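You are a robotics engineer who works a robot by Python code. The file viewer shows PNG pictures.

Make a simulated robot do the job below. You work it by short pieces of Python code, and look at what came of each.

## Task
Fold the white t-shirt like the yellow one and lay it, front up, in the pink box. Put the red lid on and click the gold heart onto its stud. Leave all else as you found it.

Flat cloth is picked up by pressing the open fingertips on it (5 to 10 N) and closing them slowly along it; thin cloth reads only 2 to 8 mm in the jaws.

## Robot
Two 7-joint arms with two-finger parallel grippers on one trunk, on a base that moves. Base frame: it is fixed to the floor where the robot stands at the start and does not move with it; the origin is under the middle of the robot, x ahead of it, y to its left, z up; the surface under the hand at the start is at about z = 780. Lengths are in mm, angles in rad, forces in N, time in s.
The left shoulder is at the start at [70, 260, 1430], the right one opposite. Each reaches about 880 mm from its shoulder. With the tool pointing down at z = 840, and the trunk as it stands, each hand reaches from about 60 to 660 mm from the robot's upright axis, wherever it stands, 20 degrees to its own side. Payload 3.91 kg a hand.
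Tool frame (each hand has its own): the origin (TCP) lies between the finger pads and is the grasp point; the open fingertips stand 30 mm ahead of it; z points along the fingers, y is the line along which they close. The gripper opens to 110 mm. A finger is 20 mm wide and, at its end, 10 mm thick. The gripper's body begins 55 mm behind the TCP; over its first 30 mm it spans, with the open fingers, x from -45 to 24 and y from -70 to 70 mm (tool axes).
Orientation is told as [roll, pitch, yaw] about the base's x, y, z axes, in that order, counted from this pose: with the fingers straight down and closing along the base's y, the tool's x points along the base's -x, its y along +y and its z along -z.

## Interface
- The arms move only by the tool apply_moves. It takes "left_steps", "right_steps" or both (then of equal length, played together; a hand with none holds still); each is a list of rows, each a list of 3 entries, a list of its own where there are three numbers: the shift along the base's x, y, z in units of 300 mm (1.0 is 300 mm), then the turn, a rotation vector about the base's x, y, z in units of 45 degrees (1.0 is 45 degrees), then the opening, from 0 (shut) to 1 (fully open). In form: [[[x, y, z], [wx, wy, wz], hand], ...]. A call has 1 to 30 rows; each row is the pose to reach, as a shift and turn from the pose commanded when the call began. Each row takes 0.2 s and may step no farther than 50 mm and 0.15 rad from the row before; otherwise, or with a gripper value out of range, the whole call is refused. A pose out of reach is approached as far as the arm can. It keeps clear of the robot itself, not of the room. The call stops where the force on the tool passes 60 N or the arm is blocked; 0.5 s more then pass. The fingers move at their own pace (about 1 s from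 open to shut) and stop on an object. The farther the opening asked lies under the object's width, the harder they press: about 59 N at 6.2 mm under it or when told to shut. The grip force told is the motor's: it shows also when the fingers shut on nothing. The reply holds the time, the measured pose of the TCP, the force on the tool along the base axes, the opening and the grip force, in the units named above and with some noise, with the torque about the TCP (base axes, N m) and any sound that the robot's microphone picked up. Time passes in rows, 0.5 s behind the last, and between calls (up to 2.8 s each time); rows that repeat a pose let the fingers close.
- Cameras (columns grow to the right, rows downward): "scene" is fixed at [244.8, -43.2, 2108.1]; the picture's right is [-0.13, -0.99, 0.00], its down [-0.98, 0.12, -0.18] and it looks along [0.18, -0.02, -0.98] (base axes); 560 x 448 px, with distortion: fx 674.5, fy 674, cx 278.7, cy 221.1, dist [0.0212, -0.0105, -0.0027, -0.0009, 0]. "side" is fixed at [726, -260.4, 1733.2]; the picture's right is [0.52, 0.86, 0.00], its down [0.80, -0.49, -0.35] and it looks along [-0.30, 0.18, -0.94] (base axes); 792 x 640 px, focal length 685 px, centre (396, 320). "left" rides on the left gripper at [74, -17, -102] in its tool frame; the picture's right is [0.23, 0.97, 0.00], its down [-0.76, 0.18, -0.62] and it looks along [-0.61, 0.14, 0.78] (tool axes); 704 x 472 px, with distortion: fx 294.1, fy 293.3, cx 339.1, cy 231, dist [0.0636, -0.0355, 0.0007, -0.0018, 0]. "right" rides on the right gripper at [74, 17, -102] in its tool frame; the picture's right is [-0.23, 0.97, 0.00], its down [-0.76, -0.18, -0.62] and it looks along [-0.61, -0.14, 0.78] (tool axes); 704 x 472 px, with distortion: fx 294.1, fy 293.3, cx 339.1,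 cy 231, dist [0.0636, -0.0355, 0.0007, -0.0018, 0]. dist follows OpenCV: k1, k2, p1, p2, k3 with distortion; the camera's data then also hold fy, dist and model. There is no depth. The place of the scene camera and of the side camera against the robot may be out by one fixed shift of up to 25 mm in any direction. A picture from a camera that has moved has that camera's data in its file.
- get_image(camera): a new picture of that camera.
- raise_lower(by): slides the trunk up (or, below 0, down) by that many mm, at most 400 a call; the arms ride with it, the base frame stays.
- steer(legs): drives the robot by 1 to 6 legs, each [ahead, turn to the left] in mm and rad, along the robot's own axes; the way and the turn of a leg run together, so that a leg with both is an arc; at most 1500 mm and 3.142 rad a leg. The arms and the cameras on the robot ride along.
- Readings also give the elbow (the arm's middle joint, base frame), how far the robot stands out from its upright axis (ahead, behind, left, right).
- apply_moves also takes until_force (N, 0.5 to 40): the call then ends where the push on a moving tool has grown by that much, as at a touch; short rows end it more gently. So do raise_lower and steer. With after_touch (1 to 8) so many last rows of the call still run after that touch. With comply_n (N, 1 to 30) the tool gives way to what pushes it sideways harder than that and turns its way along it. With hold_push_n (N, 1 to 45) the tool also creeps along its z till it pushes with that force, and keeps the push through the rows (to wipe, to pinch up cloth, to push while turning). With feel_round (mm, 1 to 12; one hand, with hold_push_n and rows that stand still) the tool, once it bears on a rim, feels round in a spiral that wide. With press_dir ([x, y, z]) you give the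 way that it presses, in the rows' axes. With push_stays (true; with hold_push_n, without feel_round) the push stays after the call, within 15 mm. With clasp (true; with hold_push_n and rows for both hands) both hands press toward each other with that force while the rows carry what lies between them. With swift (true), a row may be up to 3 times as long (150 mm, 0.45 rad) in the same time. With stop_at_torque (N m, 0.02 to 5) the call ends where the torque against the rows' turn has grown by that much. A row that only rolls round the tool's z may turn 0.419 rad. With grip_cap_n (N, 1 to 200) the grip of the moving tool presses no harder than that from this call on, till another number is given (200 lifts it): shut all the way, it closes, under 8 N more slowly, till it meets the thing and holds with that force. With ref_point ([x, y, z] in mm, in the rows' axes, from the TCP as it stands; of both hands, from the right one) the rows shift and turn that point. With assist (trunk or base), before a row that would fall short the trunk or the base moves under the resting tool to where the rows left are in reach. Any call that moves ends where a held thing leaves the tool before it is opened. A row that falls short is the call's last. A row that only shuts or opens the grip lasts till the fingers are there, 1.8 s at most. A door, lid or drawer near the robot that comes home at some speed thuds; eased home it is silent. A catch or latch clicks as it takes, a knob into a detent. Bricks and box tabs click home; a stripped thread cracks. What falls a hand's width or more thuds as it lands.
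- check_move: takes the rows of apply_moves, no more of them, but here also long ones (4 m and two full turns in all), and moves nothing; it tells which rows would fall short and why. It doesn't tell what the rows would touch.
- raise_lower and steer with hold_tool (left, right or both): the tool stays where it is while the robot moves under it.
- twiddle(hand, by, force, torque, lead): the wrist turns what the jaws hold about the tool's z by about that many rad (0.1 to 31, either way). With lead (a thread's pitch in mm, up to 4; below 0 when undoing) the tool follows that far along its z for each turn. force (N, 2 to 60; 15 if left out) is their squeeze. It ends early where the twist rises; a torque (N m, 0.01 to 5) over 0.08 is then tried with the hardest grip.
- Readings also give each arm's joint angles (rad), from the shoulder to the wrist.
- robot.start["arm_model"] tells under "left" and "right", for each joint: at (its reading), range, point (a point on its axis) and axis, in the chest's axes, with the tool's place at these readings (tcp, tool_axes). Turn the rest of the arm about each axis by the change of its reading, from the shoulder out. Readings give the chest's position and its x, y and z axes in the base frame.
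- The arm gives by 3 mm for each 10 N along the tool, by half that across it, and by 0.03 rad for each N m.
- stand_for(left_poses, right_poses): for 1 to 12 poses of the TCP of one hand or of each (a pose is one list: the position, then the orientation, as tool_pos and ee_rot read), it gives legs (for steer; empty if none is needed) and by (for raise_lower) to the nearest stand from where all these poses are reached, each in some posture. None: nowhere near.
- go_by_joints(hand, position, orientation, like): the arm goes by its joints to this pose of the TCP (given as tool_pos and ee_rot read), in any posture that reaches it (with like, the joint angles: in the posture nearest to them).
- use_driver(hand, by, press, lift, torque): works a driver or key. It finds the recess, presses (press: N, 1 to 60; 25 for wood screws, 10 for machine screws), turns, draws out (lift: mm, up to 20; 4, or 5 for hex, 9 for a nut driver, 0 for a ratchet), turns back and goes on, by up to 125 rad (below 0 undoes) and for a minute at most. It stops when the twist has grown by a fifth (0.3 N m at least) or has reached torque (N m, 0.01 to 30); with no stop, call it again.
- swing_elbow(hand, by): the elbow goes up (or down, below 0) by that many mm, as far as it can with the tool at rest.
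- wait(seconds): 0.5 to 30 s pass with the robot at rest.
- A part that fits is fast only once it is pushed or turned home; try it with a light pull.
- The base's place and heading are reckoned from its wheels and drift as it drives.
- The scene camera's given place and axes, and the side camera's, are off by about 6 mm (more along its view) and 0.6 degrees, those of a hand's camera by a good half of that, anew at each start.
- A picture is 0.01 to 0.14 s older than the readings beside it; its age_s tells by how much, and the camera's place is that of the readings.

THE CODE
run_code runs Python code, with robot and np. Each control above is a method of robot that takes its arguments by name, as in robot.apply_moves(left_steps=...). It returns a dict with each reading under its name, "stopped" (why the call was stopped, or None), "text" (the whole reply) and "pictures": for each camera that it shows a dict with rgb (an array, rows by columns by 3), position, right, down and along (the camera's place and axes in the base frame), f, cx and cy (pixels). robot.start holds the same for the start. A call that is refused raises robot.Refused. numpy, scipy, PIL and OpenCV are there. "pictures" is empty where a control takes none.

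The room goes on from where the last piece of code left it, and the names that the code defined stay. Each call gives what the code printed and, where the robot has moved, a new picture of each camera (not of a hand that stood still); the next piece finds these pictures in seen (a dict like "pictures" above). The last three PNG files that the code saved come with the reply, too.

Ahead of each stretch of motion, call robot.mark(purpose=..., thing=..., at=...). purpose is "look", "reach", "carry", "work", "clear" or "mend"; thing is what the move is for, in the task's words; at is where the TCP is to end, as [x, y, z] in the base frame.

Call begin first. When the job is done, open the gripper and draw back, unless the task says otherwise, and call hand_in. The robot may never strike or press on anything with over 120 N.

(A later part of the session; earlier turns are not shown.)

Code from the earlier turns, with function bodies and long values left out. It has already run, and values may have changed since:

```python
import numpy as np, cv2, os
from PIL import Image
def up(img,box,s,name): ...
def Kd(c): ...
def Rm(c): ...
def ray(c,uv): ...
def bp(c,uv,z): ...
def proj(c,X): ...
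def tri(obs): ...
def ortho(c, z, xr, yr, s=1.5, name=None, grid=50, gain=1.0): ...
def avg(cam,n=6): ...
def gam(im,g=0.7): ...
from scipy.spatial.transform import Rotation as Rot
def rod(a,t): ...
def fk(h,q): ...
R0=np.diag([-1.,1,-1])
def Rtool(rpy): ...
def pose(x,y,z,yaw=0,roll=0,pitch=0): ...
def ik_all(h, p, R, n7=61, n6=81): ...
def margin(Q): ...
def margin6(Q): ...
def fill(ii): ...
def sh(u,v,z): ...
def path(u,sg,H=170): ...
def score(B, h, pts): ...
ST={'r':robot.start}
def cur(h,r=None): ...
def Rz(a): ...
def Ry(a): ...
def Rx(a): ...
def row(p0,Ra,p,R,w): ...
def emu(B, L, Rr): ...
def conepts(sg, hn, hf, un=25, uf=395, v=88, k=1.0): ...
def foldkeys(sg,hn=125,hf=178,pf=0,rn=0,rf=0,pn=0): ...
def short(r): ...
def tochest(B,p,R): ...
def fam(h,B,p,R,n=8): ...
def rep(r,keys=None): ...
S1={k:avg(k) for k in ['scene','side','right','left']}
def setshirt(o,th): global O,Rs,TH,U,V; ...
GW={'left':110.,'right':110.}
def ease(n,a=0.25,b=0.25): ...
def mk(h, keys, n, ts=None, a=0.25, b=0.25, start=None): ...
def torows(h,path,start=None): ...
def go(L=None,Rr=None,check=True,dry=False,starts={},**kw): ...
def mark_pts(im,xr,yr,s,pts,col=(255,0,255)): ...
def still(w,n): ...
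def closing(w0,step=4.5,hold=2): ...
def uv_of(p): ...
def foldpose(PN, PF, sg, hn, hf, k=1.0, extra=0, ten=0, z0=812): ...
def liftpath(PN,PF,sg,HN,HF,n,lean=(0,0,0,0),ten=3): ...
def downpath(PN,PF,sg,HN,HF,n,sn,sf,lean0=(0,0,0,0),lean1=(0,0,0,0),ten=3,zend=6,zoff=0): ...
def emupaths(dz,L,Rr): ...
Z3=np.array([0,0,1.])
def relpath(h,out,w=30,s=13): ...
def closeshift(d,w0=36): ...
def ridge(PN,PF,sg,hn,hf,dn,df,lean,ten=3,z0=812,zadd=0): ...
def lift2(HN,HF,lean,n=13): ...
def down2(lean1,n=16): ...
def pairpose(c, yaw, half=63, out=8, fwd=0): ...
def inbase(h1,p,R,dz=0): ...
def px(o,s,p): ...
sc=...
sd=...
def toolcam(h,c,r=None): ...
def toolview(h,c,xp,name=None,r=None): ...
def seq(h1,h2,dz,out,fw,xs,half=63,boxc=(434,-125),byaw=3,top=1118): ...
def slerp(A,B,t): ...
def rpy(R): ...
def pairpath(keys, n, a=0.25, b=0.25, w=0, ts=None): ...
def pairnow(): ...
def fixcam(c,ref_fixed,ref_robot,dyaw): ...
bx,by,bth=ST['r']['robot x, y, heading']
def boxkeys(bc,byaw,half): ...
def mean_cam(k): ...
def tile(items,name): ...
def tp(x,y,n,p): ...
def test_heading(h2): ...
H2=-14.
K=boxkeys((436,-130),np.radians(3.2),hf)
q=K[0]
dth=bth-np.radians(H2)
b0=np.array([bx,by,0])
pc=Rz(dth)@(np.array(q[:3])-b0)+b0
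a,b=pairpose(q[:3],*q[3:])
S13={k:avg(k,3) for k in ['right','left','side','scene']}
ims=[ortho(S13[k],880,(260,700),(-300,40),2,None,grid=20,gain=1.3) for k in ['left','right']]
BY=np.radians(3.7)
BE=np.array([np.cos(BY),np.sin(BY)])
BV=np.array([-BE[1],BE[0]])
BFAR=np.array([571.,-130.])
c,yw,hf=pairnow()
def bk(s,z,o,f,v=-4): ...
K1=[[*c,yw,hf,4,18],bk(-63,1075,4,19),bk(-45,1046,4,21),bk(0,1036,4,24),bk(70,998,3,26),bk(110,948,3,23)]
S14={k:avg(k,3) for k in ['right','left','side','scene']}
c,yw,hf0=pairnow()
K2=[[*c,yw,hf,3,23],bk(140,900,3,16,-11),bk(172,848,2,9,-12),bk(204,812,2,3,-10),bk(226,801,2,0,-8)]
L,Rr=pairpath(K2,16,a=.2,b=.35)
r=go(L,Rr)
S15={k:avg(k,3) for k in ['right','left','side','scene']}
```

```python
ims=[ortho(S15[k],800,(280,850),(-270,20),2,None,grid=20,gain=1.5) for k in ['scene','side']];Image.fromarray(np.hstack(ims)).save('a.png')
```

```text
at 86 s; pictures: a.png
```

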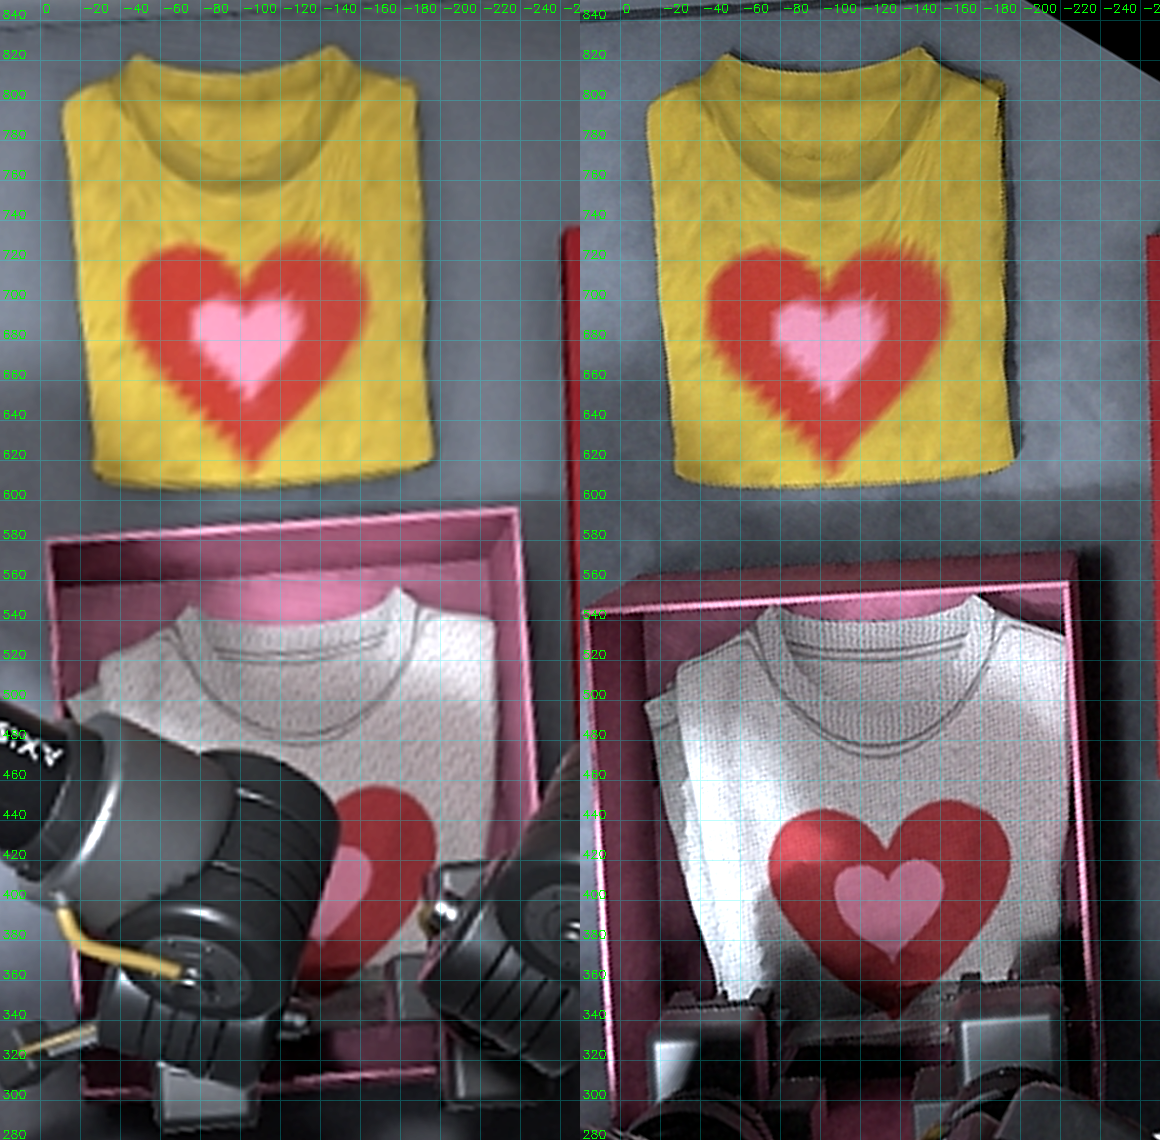

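```python
for z in [868,872,876]:
    NL=bp(S15['left'],(213,64),z);NR=bp(S15['right'],(481,172),z)
    FR=bp(S14['right'],(226.5,69.5),z);FR2=bp(S13['left'],(215.5,180.5),z);FL=bp(S13['right'],(467,166.5),z)
    print(z,NL.round(1),NR.round(1),FR.round(1),FR2.round(1),FL.round(1),np.linalg.norm(NL-NR).round(1),np.linalg.norm(FR-NR).round(1))
print(bp(S15['left'],(290,14.5),780),bp(S15['right'],(405,67),780))
print(pairnow())
```

```text
868 [299.6 -31.6 868. ] [ 309.7 -254.   868. ] [ 581.2 -240.2  868. ] [ 580.8 -241.4  868. ] [560.1 -18.2 868. ] 222.6 271.8
872 [300.9 -30.4 872. ] [ 311.5 -256.6  872. ] [ 577.5 -241.3  872. ] [ 580.7 -238.6  872. ] [560.4 -20.8 872. ] 226.4 266.4
876 [302.1 -29.2 876. ] [ 313.3 -259.1  876. ] [ 573.8 -242.3  876. ] [ 580.6 -235.8  876. ] [560.7 -23.4 876. ] 230.2 261.0
[302.26750312 -30.20165943 780.        ] [ 312.28864096 -258.70096087  780.        ]
(array([ 345.927234  , -152.36808567,  801.11540367]), np.float64(0.07251975596141125), np.float64(63.006227602417795))
at 86 s; pictures: none, as the robot has not moved
```

```python
c,yw,hf0=pairnow()
k=bk(229,805,2,0,6);k[3]=BY+np.radians(2.0)
L,Rr=pairpath([[*c,yw,hf,2,0],k],7,a=.3,b=.3)
robot.mark(purpose='carry',thing='white t-shirt, centre it in the pink box',at=list(map(float,Rr[-1][0])))
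r=go(L,Rr)
S16={k:avg(k,3) for k in ['right','left','side','scene']}
ims=[ortho(S16[k],800,(280,620),(-270,20),3,None,grid=20,gain=1.5) for k in ['scene','side']];Image.fromarray(np.hstack(ims)).save('a.png')
up(gam(S16['left']['rgb'],.6),(100,0,704,300),2.2,'b.png')
```

```text
t=87.4 stopped=None
 left p=[335.8, -74.8, 834.8] rot=[-0.002, -0.038, -1.482] F=[0.5, -1.1, 0.1] w=3.2 gf=59.1
    q=[1.005, -0.243, -2.018, 1.429, -1.157, -0.517, 2.014] elb=[462.0, 119.0, 1182.0]
 right p=[347.9, -202.7, 834.6] rot=[0.003, -0.037, 1.663] F=[-0.2, 0.1, 0.2] w=5.1 gf=54.0
    q=[1.147, 0.464, -2.154, 1.873, -0.873, -0.553, 0.969] elb=[345.0, -417.0, 1227.0]
 base [74.5, 71.8, -0.24] chest [71.9, 68.8, 1385.8] 
 ["left joints allow a turn about the tool's z of: [1.571, -1.222]", "right joints allow a turn about the tool's z of: [2.094, -4.014]"]
at 87 s; pictures: scene, right, left, side, a.png, b.png
```

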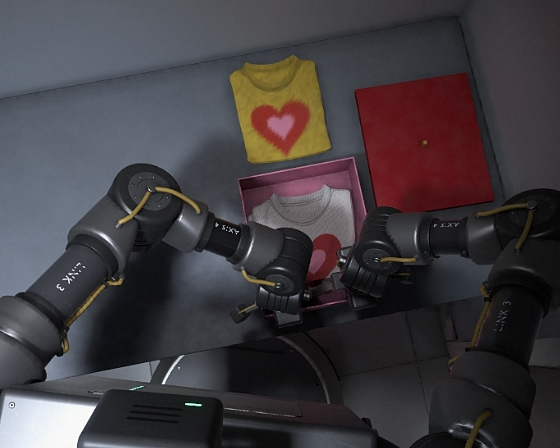

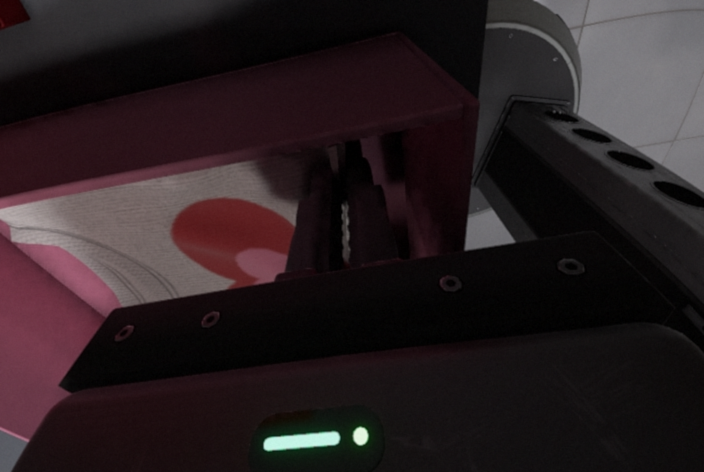

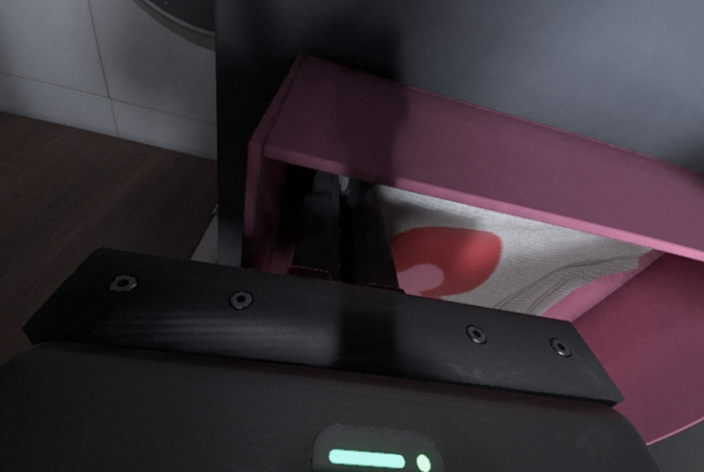

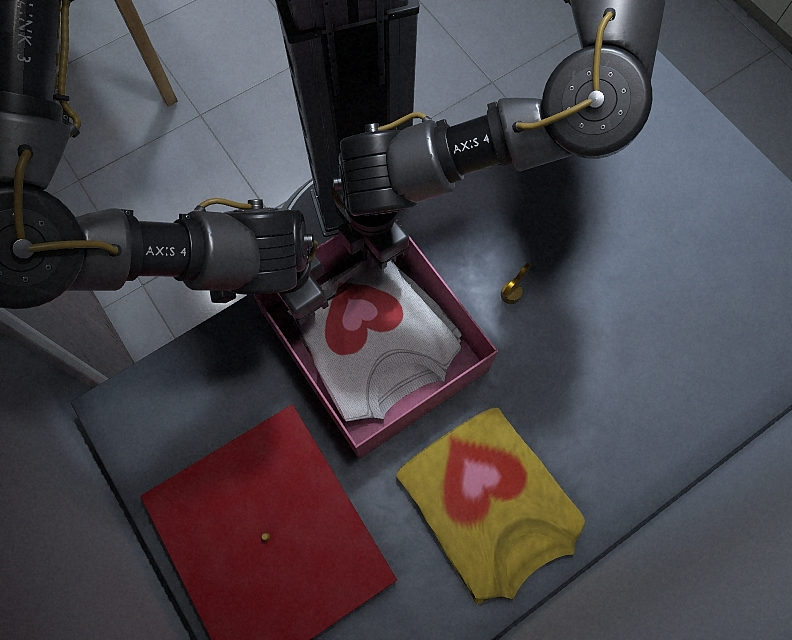

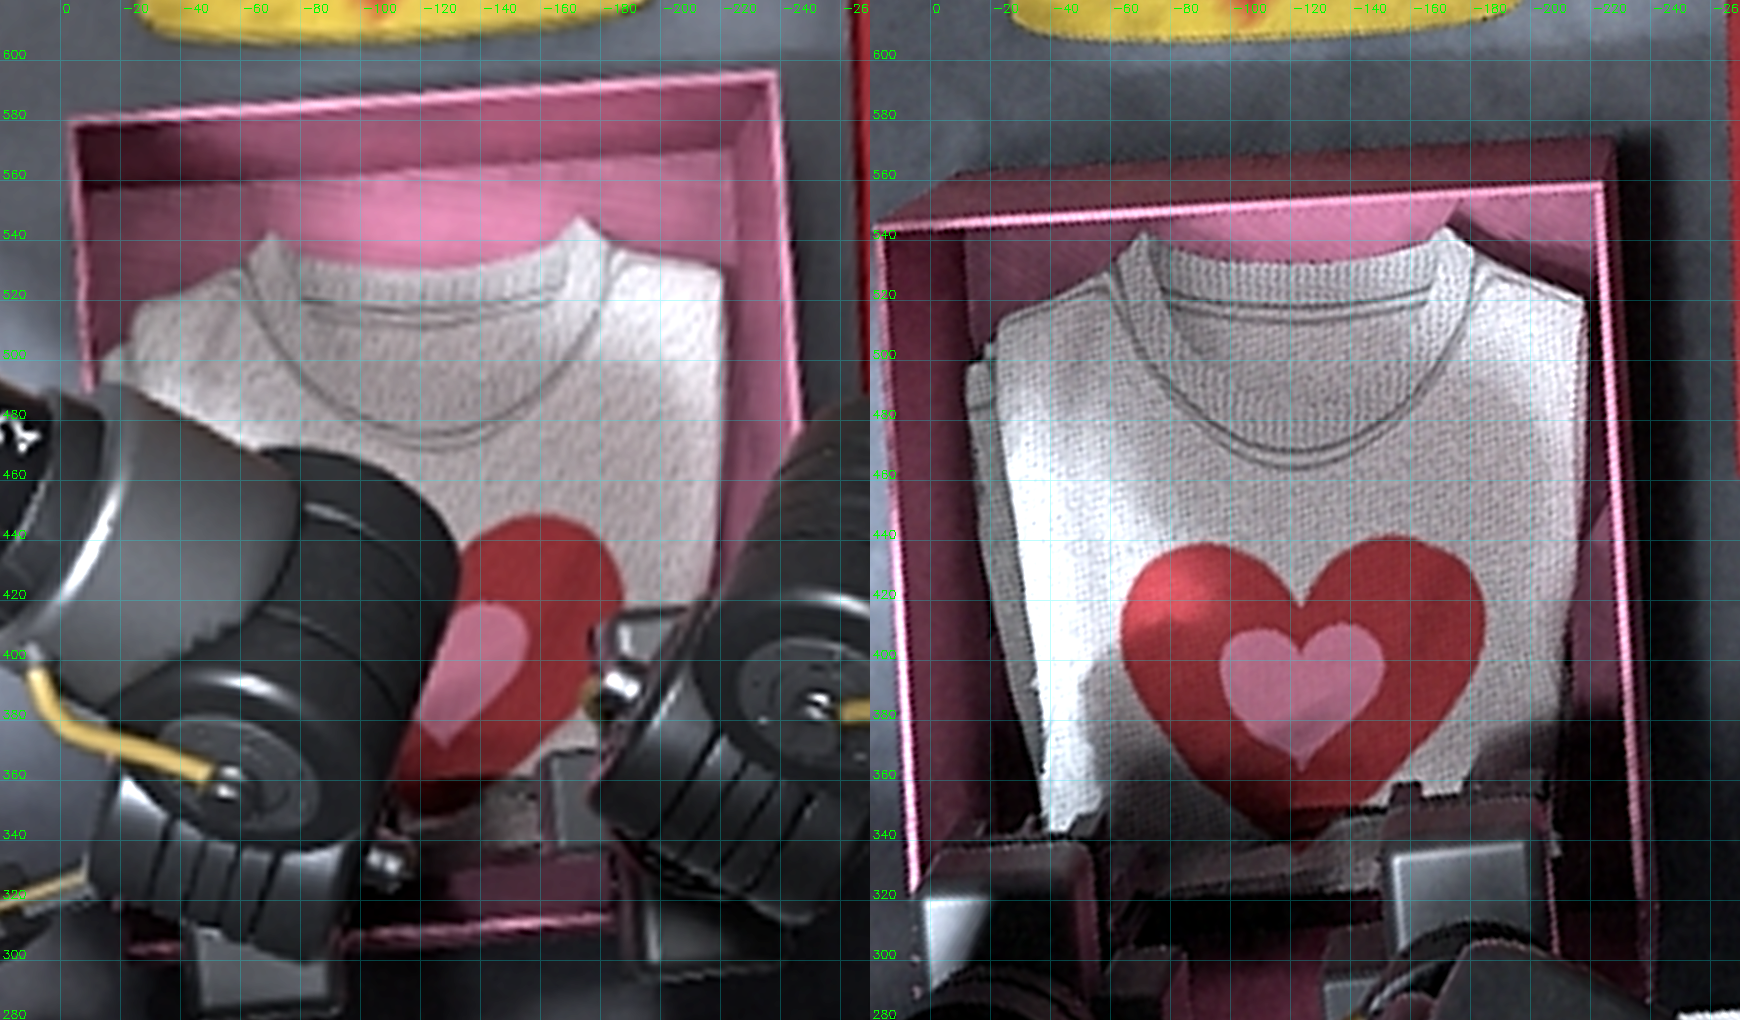

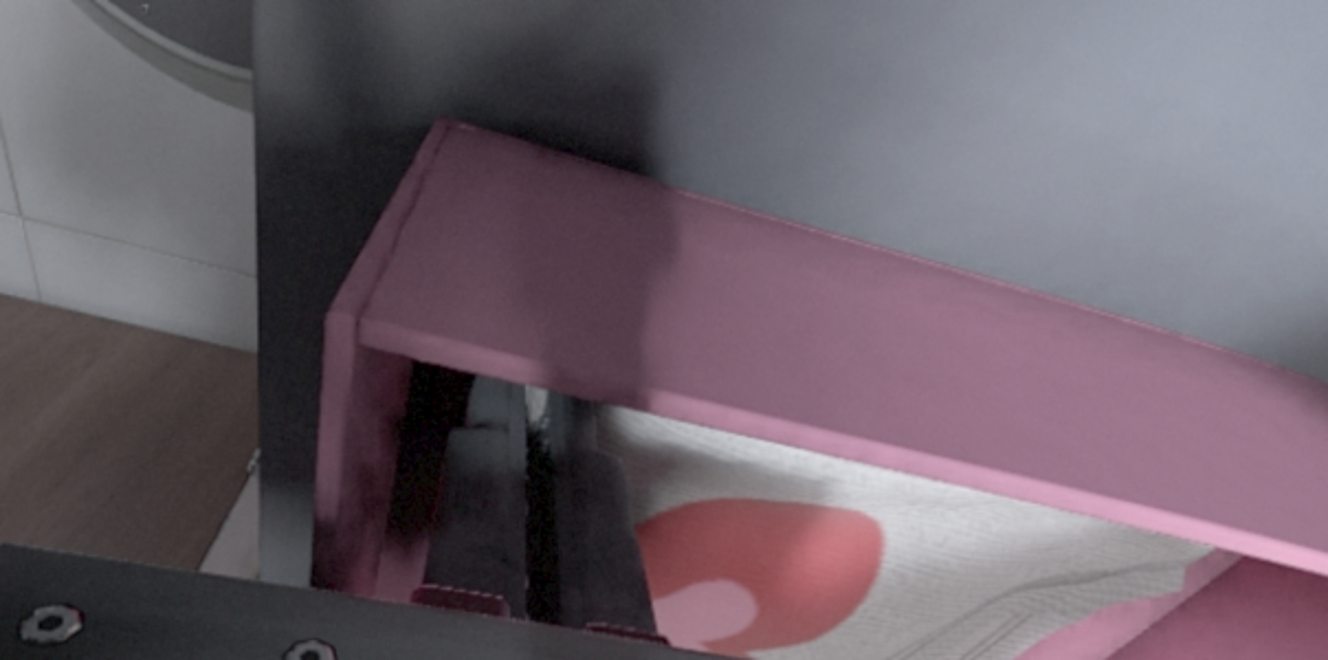

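```python
c,yw,hf0=pairnow()
k=bk(228,804,2,0,14);k[3]=BY+np.radians(2.0)
L,Rr=pairpath([[*c,yw,hf,2,0],k],4,a=.3,b=.3)
fw=np.r_[BE,0]
for W in (L,Rr):
    p,R,_=W[-1]
    W+=[(p+fw*.5,R,18),(p+fw*1+Z3*1,R,18),(p+fw*1+Z3*3,R,18),(p+fw*1+Z3*12,R,18),(p+fw*1+Z3*32,R,18)]
GW.update(left=18,right=18)
Rheart=Rz(np.radians(-70.7))@R0;Rlid=Rz(np.radians(92))@R0
L+=mk('left',[(L[-1][0]+[6,2,50],L[-1][1],20),(L[-1][0]+[45,35,92],slerp(L[-1][1],Rheart,.4),30),(np.array([476.,80,965]),Rheart,40)],10,a=0.02,b=.35,start=L[-1][:2])
Rr+=mk('right',[(Rr[-1][0]+[6,-1,50],Rr[-1][1],20),(Rr[-1][0]+[35,-10,100],Rr[-1][1],30),(np.array([440.,-228,1000]),Rlid,40)],10,a=0.02,b=.35,start=Rr[-1][:2])
robot.mark(purpose='clear',thing='white t-shirt in the pink box',at=[440.,-228.,1000.])
r=go(L,Rr)
S17={k:avg(k,5) for k in ['right','left','side','scene']};R17=ST['r']
ims=[ortho(S17[k],800,(280,620),(-270,20),2.1,None,grid=20,gain=1.5) for k in ['scene','side','right']];Image.fromarray(np.hstack(ims)).save('a.png')
up(gam(S17['right']['rgb'],.6),(0,0,704,300),2.2,'b.png')
```

```text
t=96.6 stopped=None
 left p=[476.6, 79.8, 965.4] rot=[-0.007, -0.002, -1.225] F=[-0.1, -0.2, 0.1] w=40.2 gf=0.1
    q=[1.436, 0.23, -2.009, 1.97, -1.176, -0.297, 2.295] elb=[575.0, 274.0, 1323.0]
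 right p=[440.3, -228.7, 999.9] rot=[0.0, -0.002, 1.611] F=[-0.1, -0.1, 0.0] w=38.9 gf=0.0
    q=[1.548, 0.487, -2.028, 2.014, -1.148, -0.211, 1.203] elb=[378.0, -432.0, 1365.0]
 base [74.5, 71.8, -0.24] chest [72.0, 68.8, 1386.2] 
 ["left joints allow a turn about the tool's z of: [5.411, -0.698]", "right joints allow a turn about the tool's z of: [1.745, -4.189]"]
at 97 s; pictures: scene, right, left, side, a.png, b.png
```

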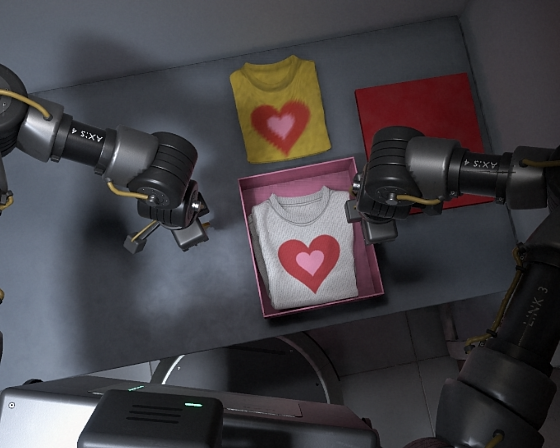

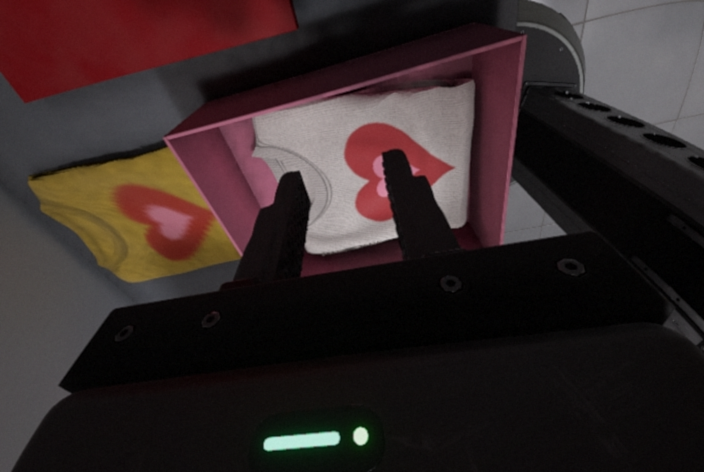

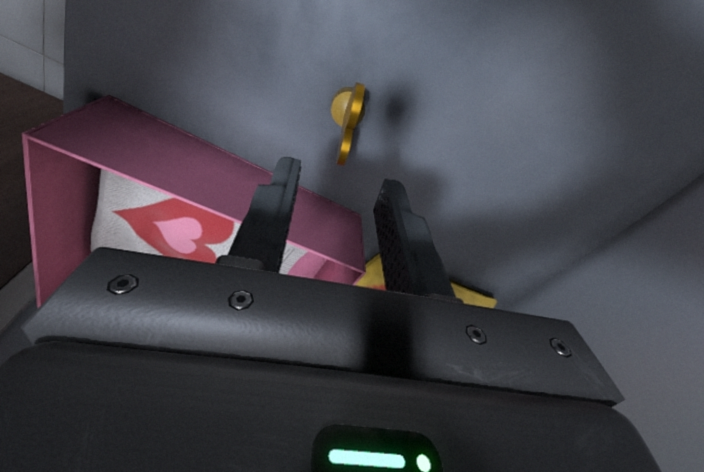

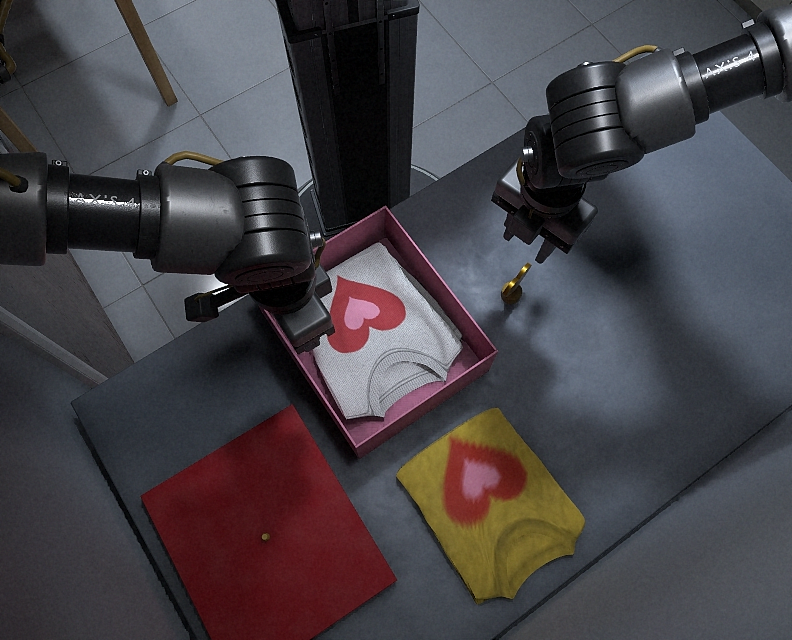

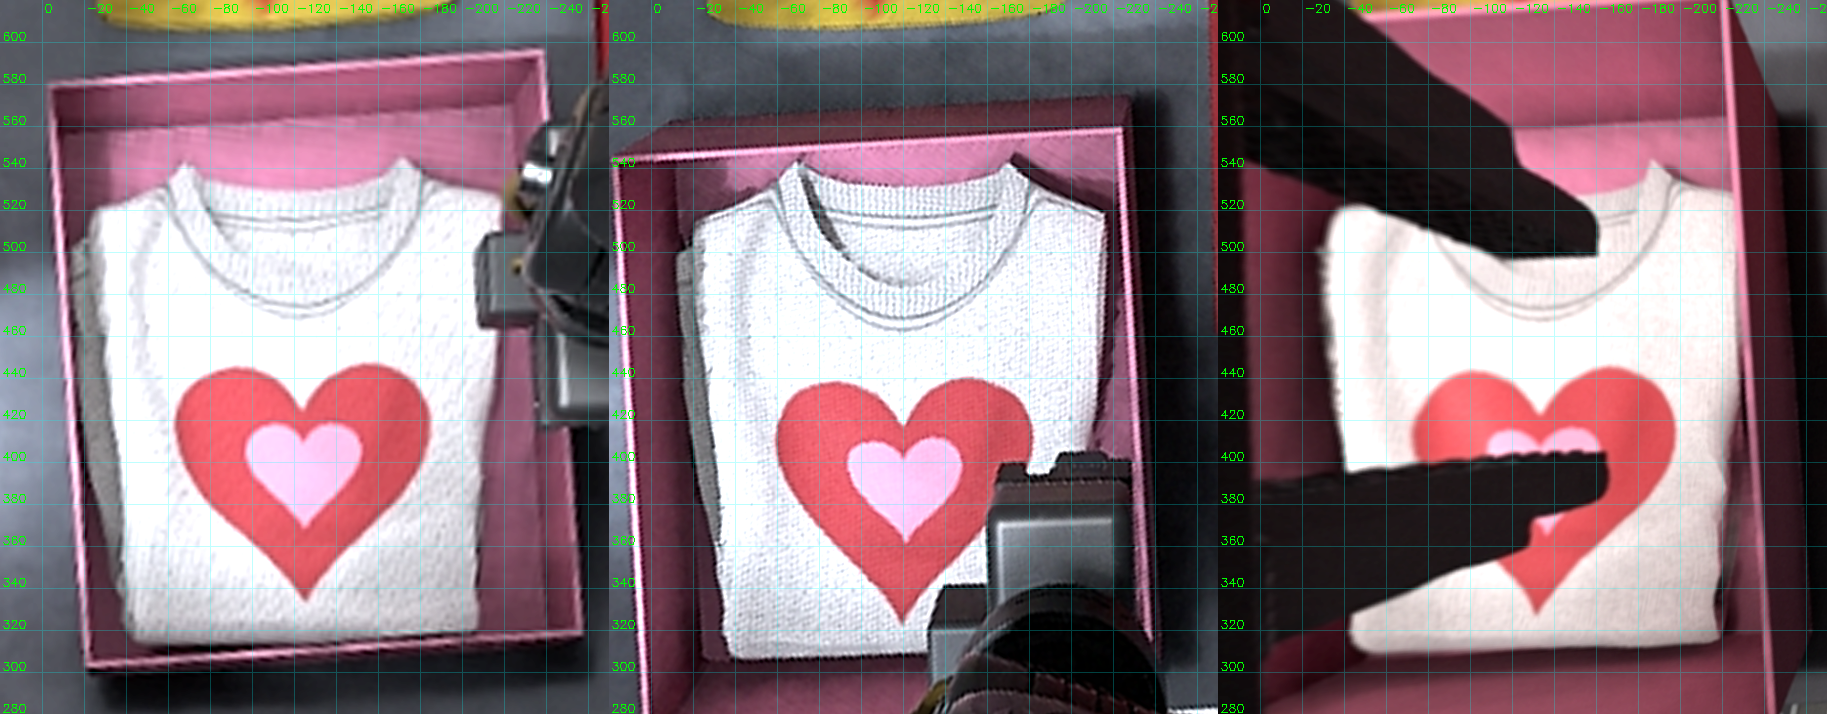

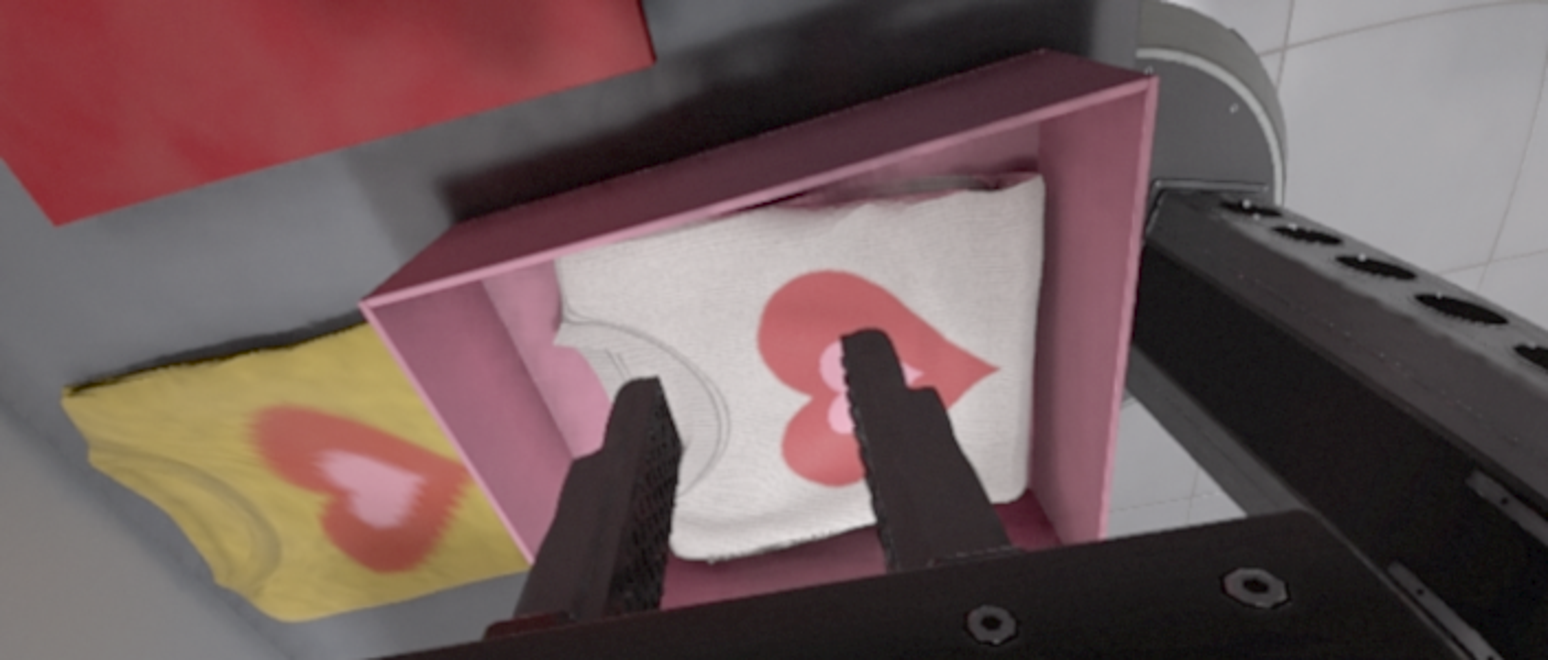

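```python
Rlid=Rz(np.radians(91))@R0
Rr=mk('right',[(np.array([540.,-340,975]),Rlid,36),(np.array([602.,-400,905]),Rlid,32)],10,a=.3,b=.35)
go(None,Rr+[(np.array([602.,-396,833]),Rlid,32),(np.array([602.,-396,935]),Rlid,32),(np.array([439.,-137,935]),Rlid,32),(np.array([439.,-137,903]),Rlid,32)],dry=True)
robot.mark(purpose='reach',thing='red lid, by its stud',at=[602.,-396.,834.])
r=go(None,Rr)
S18={k:avg(k,5) for k in ['right','left','side','scene']};R18=ST['r']
up(gam(S18['right']['rgb'],.6),(0,0,704,330),2.2,'a.png');up(gam(S18['left']['rgb'],.7),(0,50,450,330),3.4,'b.png')
```

```text
CHECK: every row is in reach
t=99.3 stopped=None
 left p=[476.4, 79.7, 965.5] rot=[-0.005, -0.002, -1.225] F=[-0.2, -0.2, 0.0] w=40.2 gf=0.0
    q=[1.435, 0.23, -2.009, 1.969, -1.175, -0.297, 2.293] elb=[575.0, 273.0, 1323.0]
 right p=[601.9, -399.6, 905.3] rot=[-0.005, 0.002, 1.592] F=[0.1, -0.1, 0.2] w=32.1 gf=0.0
    q=[1.365, 0.349, -2.162, 0.822, -0.929, 0.269, 0.363] elb=[395.0, -387.0, 1295.0]
 base [74.5, 71.8, -0.24] chest [71.7, 68.7, 1386.6] 
 ["right joints allow a turn about the tool's z of: [6.283, -3.665]"]
at 99 s; pictures: scene, right, side, a.png, b.png
```

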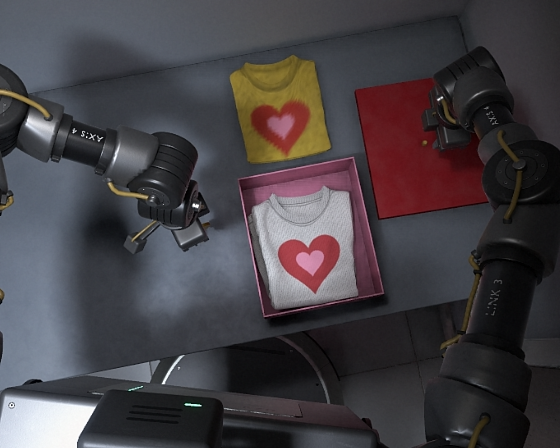

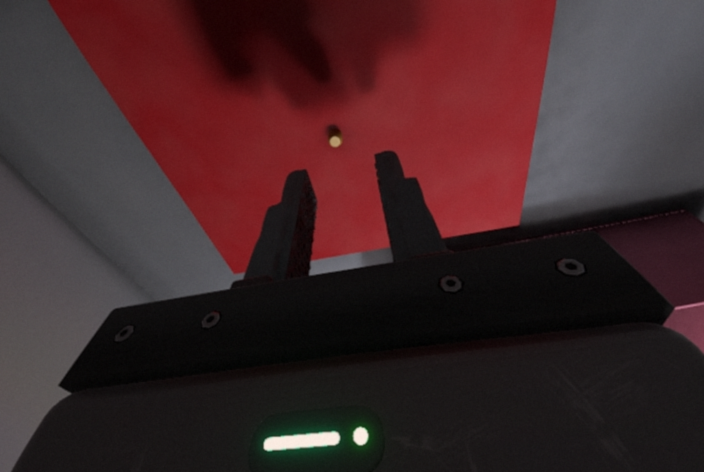

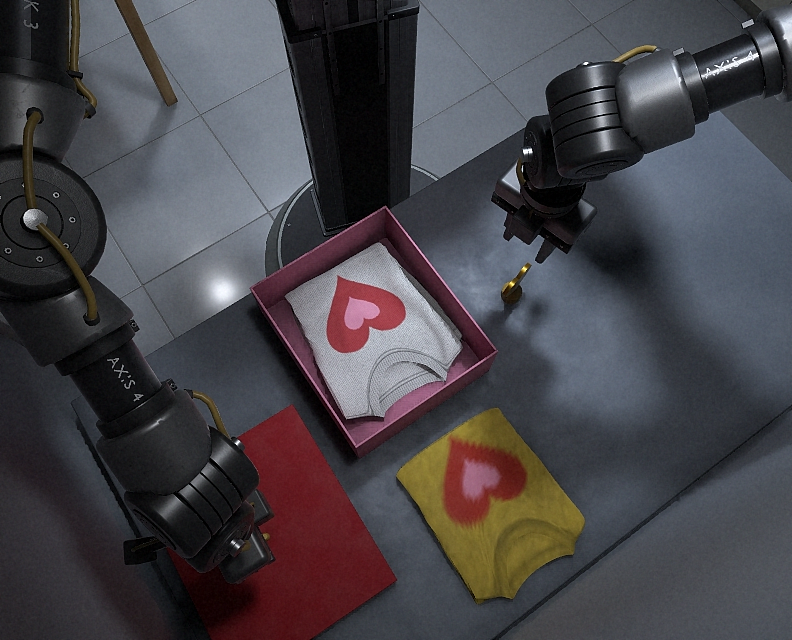

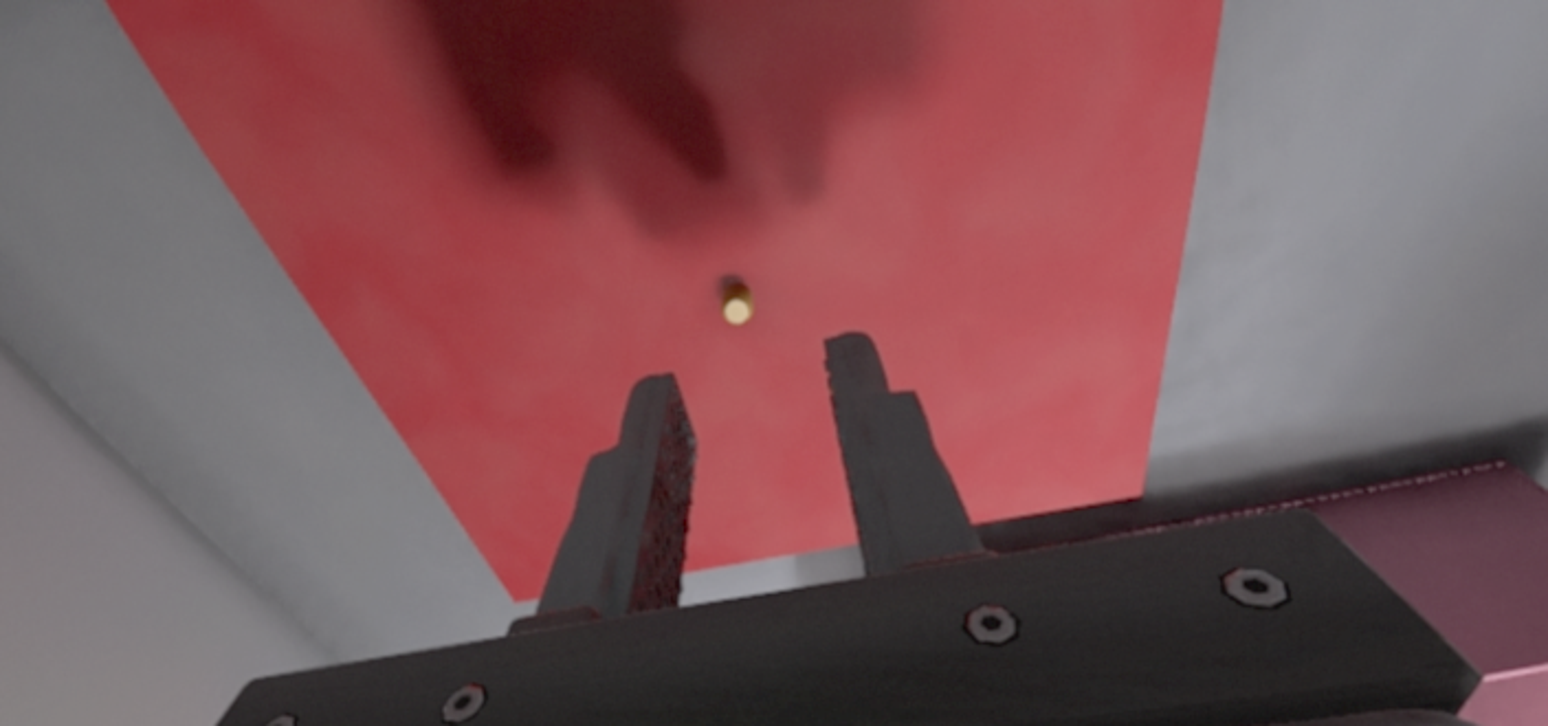

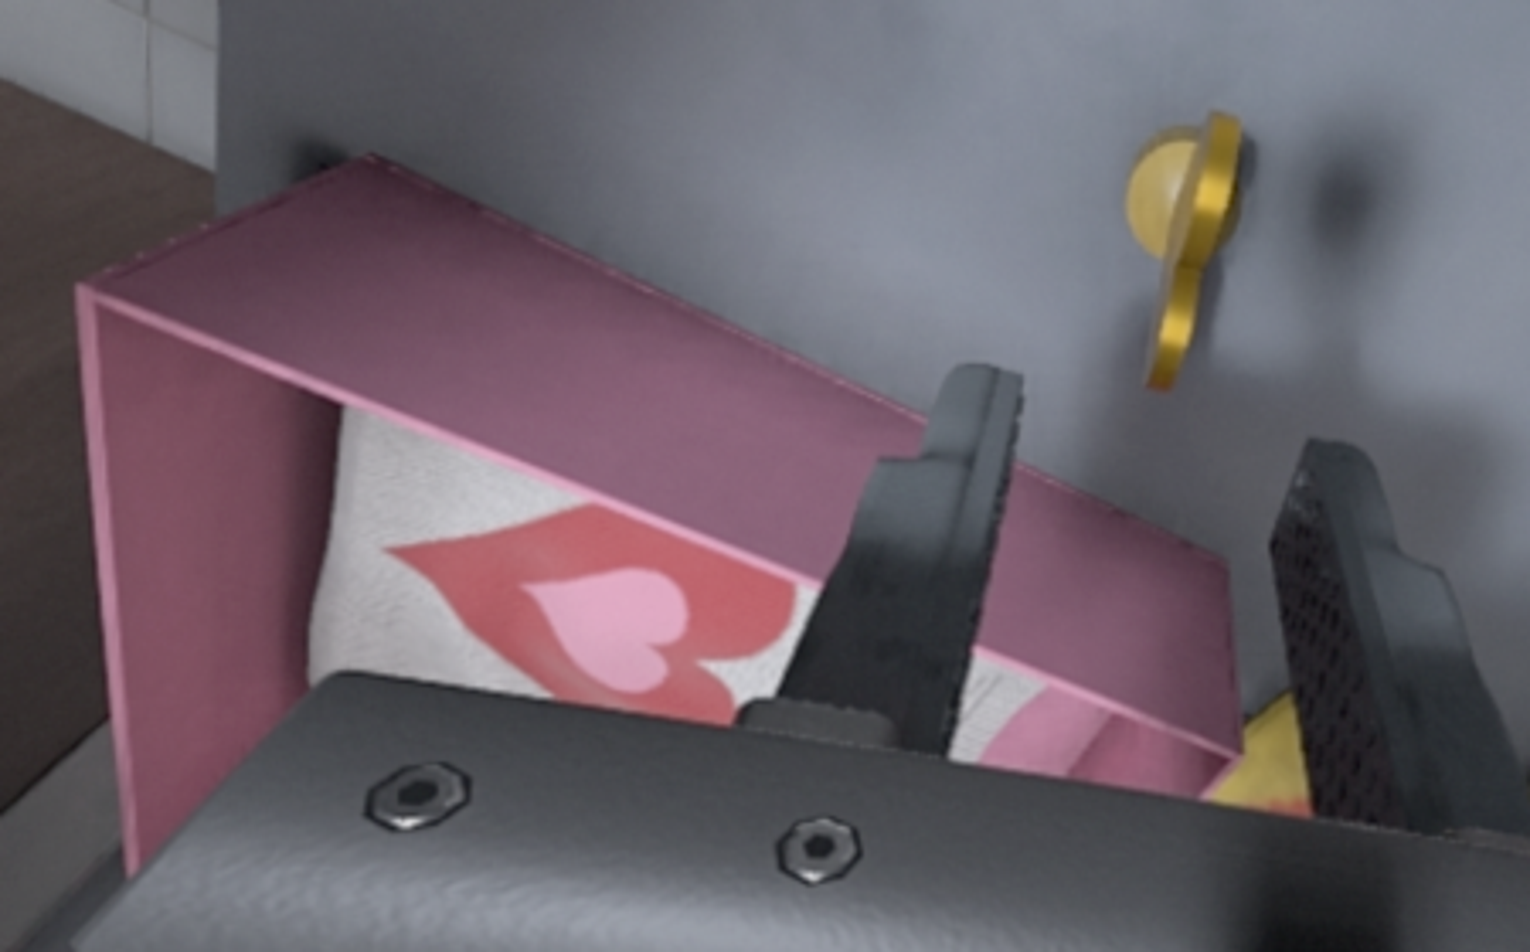

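```python
from scipy.optimize import least_squares
VIEWS={'r13':('right',S13['right']),'l13':('left',S13['left']),'r14':('right',S14['right']),'l14':('left',S14['left']),'r15':('right',S15['right']),'l15':('left',S15['left']),
 'r16':('right',S16['right']),'l16':('left',S16['left']),'r17':('right',S17['right']),'r18':('right',S18['right']),'l18':('left',S18['left']),'sc':('scene',S1['scene']),'sd':('side',S1['side'])}
z22=lambda p:px((0,0),2.2,p);z34=lambda p:px((0,50),3.4,p)
OBS=[('r13','btFL',(467,166.5)),('l13','btFR',(215.5,180.5)),('r14','btFR',(226.5,69.5)),('r14','bbFR',(287,34)),
('l15','btNL',(213,64)),('l15','bbNL',(290,14.5)),('r15','btNR',(481,171)),('r15','bbNR',(405,67)),
('r17','btFR',z22((360,303))),('r17','btNR',z22((1159,76))),('r17','bbNR',z22((1044,48))),('r17','ltFL',z22((55,227))),('r17','ltNL',z22((652,63))),
('r18','ltFL',z22((514,602))),('r18','ltNL',z22((1142,495))),('r18','stud',z22((736,311))),('r18','bbNR',z22((1503,461))),
('l18','btNL',z34((75,285))),('l18','bbNL',z34((371,152))),('l18','btFL',z34((1243,755))),('l18','bbFL',z34((1229,560))),
('sd','bbFR',px((240,195),4,(478,1052))),('sd','bbFL',px((240,195),4,(995,700))),
('sc','stud',tp(414,133,20,(272,222))),('sd','stud',tp(255,527,20,(707,230))),
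('sc','ltFL',tp(345,80,24,(218,192))),('sd','ltFL',tp(384,568,24,(260,1190))),('sc','ltNL',tp(368,205,24,(1195,262))),('sd','ltNL',tp(280,395,24,(725,660))),
('sc','ltNR',tp(482,190,24,(262,680))),('sd','ltNR',tp(130,485,24,(1168,695))),('sc','ltFR',tp(455,62,24,(718,210)))]
for k in sc: OBS+=[('sc','bt'+k,sc[k]),('sd','bt'+k,sd[k])]
SG={'FL':(1,1),'FR':(1,-1),'NL':(-1,1),'NR':(-1,-1)}
def corner(o,k,z): a,b=SG[k];return np.array([o[0],o[1],0])+Rz(o[2])@[a*o[3]/2,b*o[4]/2,0]+[0,0,z]
def point(g,n):
    if n=='stud': return np.array([g['lid'][0],g['lid'][1],g['lid'][6]])
    o=g['box'] if n[0]=='b' else g['lid'];return corner(o,n[2:],o[5] if n[1]=='t' else 780)
def corr(c,d):
    R=Rm(c).T;R=Rot.from_matrix(R).as_matrix();R2=R@Rot.from_rotvec(d[3:]).as_matrix();e=dict(c)
    e['position']=np.array(c['position'])+R@d[:3];e['right'],e['down'],e['along']=R2.T;return e
CAMS=['left','right','scene','side']
def unpack(x):
    g={'box':x[:6],'lid':x[6:13]};i=13
    for k in CAMS: g[k]=x[i:i+6];i+=6
    for k in VIEWS: g[k]=x[i:i+6];i+=6
    return g
def vcam(g,k): h,c=VIEWS[k];return corr(c,g[h]+g[k])
def priors(g):
    r=[]
    for k in CAMS: r.append(g[k]/(np.r_[[3.]*3,[.006]*3] if k in('left','right') else np.r_[[25.]*3,[.02]*3]))
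    for k in VIEWS: r.append(g[k]/np.r_[[.5]*3,[.0015]*3])
    return np.concatenate(r)
def res_pts(g,C): return np.concatenate([(proj(C[v],point(g,n))[0]-uv)/0.7 for v,n,uv in OBS])
def res(x):
    g=unpack(x);C={k:vcam(g,k) for k in VIEWS};return np.r_[res_pts(g,C),priors(g)]
x0=np.r_[438.7,-137.5,.06,264,224,873,602,-396,.02,270,230,803,816,np.zeros(6*(4+len(VIEWS)))]
sol=least_squares(res,x0,loss='soft_l1',x_scale='jac');G=unpack(sol.x)
np.set_printoptions(suppress=True,precision=3,linewidth=150)
def show(sol):
    G=unpack(sol.x);sdv=unpack(np.sqrt(np.diag(np.linalg.inv(sol.jac.T@sol.jac))))
    for k in ['box','lid']+CAMS: print(k,G[k],'+-',sdv[k])
    return G
G=show(sol);C={k:vcam(G,k) for k in VIEWS}
for v,n,uv in OBS:
    e=proj(C[v],point(G,n))[0]-uv
    if np.abs(e).max()>1: print(v,n,e)
```

```text
box [ 439.746 -135.862    0.066  264.293  223.928  873.395] +- [1.978 2.234 0.002 0.696 0.892 0.733]
lid [ 607.709 -395.629    0.031  272.757  233.559  797.512  809.803] +- [2.178 2.456 0.003 0.975 1.207 1.172 2.12 ]
left [-1.807  1.271  3.23   0.004 -0.002 -0.003] +- [1.972 1.808 1.816 0.002 0.003 0.003]
right [-1.695  0.903  2.275 -0.006 -0.003  0.001] +- [1.984 1.854 1.672 0.002 0.002 0.002]
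scene [ 2.552 -5.103 -2.01  -0.001  0.006  0.001] +- [10.485 10.304  5.772  0.008  0.008  0.004]
side [-7.549 -0.25  -7.76  -0.011 -0.001 -0.009] +- [7.025 7.477 3.49  0.008 0.007 0.003]
r14 bbFR [1.21  0.032]
at 99 s; pictures: none, as the robot has not moved
```

```python
Rlid=Rz(np.radians(91.8))@R0
Rr=mk('right',[(np.array([606.8,-396.,850]),Rlid,26),(np.array([607.,-395.8,834]),Rlid,24)],6,a=.3,b=.5)
r=go(None,Rr)
assert r is not None and r['stopped'] is None
r=rep(robot.apply_moves(right_steps=[[[0,0,-d/300],[0,0,0],24/110] for d in np.arange(1.5,11,1.5)],until_force=1.5));GW['right']=24
S19={k:avg(k,4) for k in ['right']}
up(gam(S19['right']['rgb'],.6),(260,110,420,230),8,'a.png')
```

```text
t=100.8 stopped=None
 left p=[476.5, 79.7, 965.5] rot=[-0.005, -0.002, -1.225] F=[-0.1, -0.2, 0.0] w=40.2 gf=0.1
    q=[1.435, 0.23, -2.009, 1.969, -1.175, -0.297, 2.293] elb=[575.0, 273.0, 1323.0]
 right p=[607.3, -395.3, 834.1] rot=[0.007, -0.002, 1.6] F=[0.1, 0.0, 0.2] w=25.9 gf=0.1
    q=[1.145, 0.112, -2.454, 0.286, -0.74, 0.632, 0.389] elb=[397.0, -302.0, 1208.0]
 base [74.5, 71.8, -0.24] chest [71.9, 68.7, 1386.6] 
 ["right joints allow a turn about the tool's z of: [2.618, -3.491]"]
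t=102.3 stopped=stopped in row 5 (right hand): the force on the tool changed by as much as was asked; the commanded pose now lies on the row's line, as far along as the tool got
 left p=[476.5, 79.9, 965.4] rot=[-0.005, -0.002, -1.225] F=[-0.2, -0.1, -0.1] w=40.2 gf=0.0
    q=[1.435, 0.23, -2.009, 1.969, -1.175, -0.297, 2.293] elb=[575.0, 273.0, 1323.0]
 right p=[607.8, -395.5, 829.3] rot=[0.007, -0.002, 1.6] F=[0.2, 0.0, 0.8] w=25.9 gf=0.4
    q=[1.129, 0.101, -2.525, 0.264, -0.681, 0.681, 0.454] elb=[394.0, -299.0, 1202.0]
 base [74.5, 71.8, -0.24] chest [71.9, 69.0, 1386.5] 
 ["right joints allow a turn about the tool's z of: [2.618, -3.491]", "stopped in row 5 (right hand): the force on the tool changed by as much as was asked; the commanded pose now lies on the row's line, as far along as the tool got"]
at 102 s; pictures: scene, right, side, a.png
```

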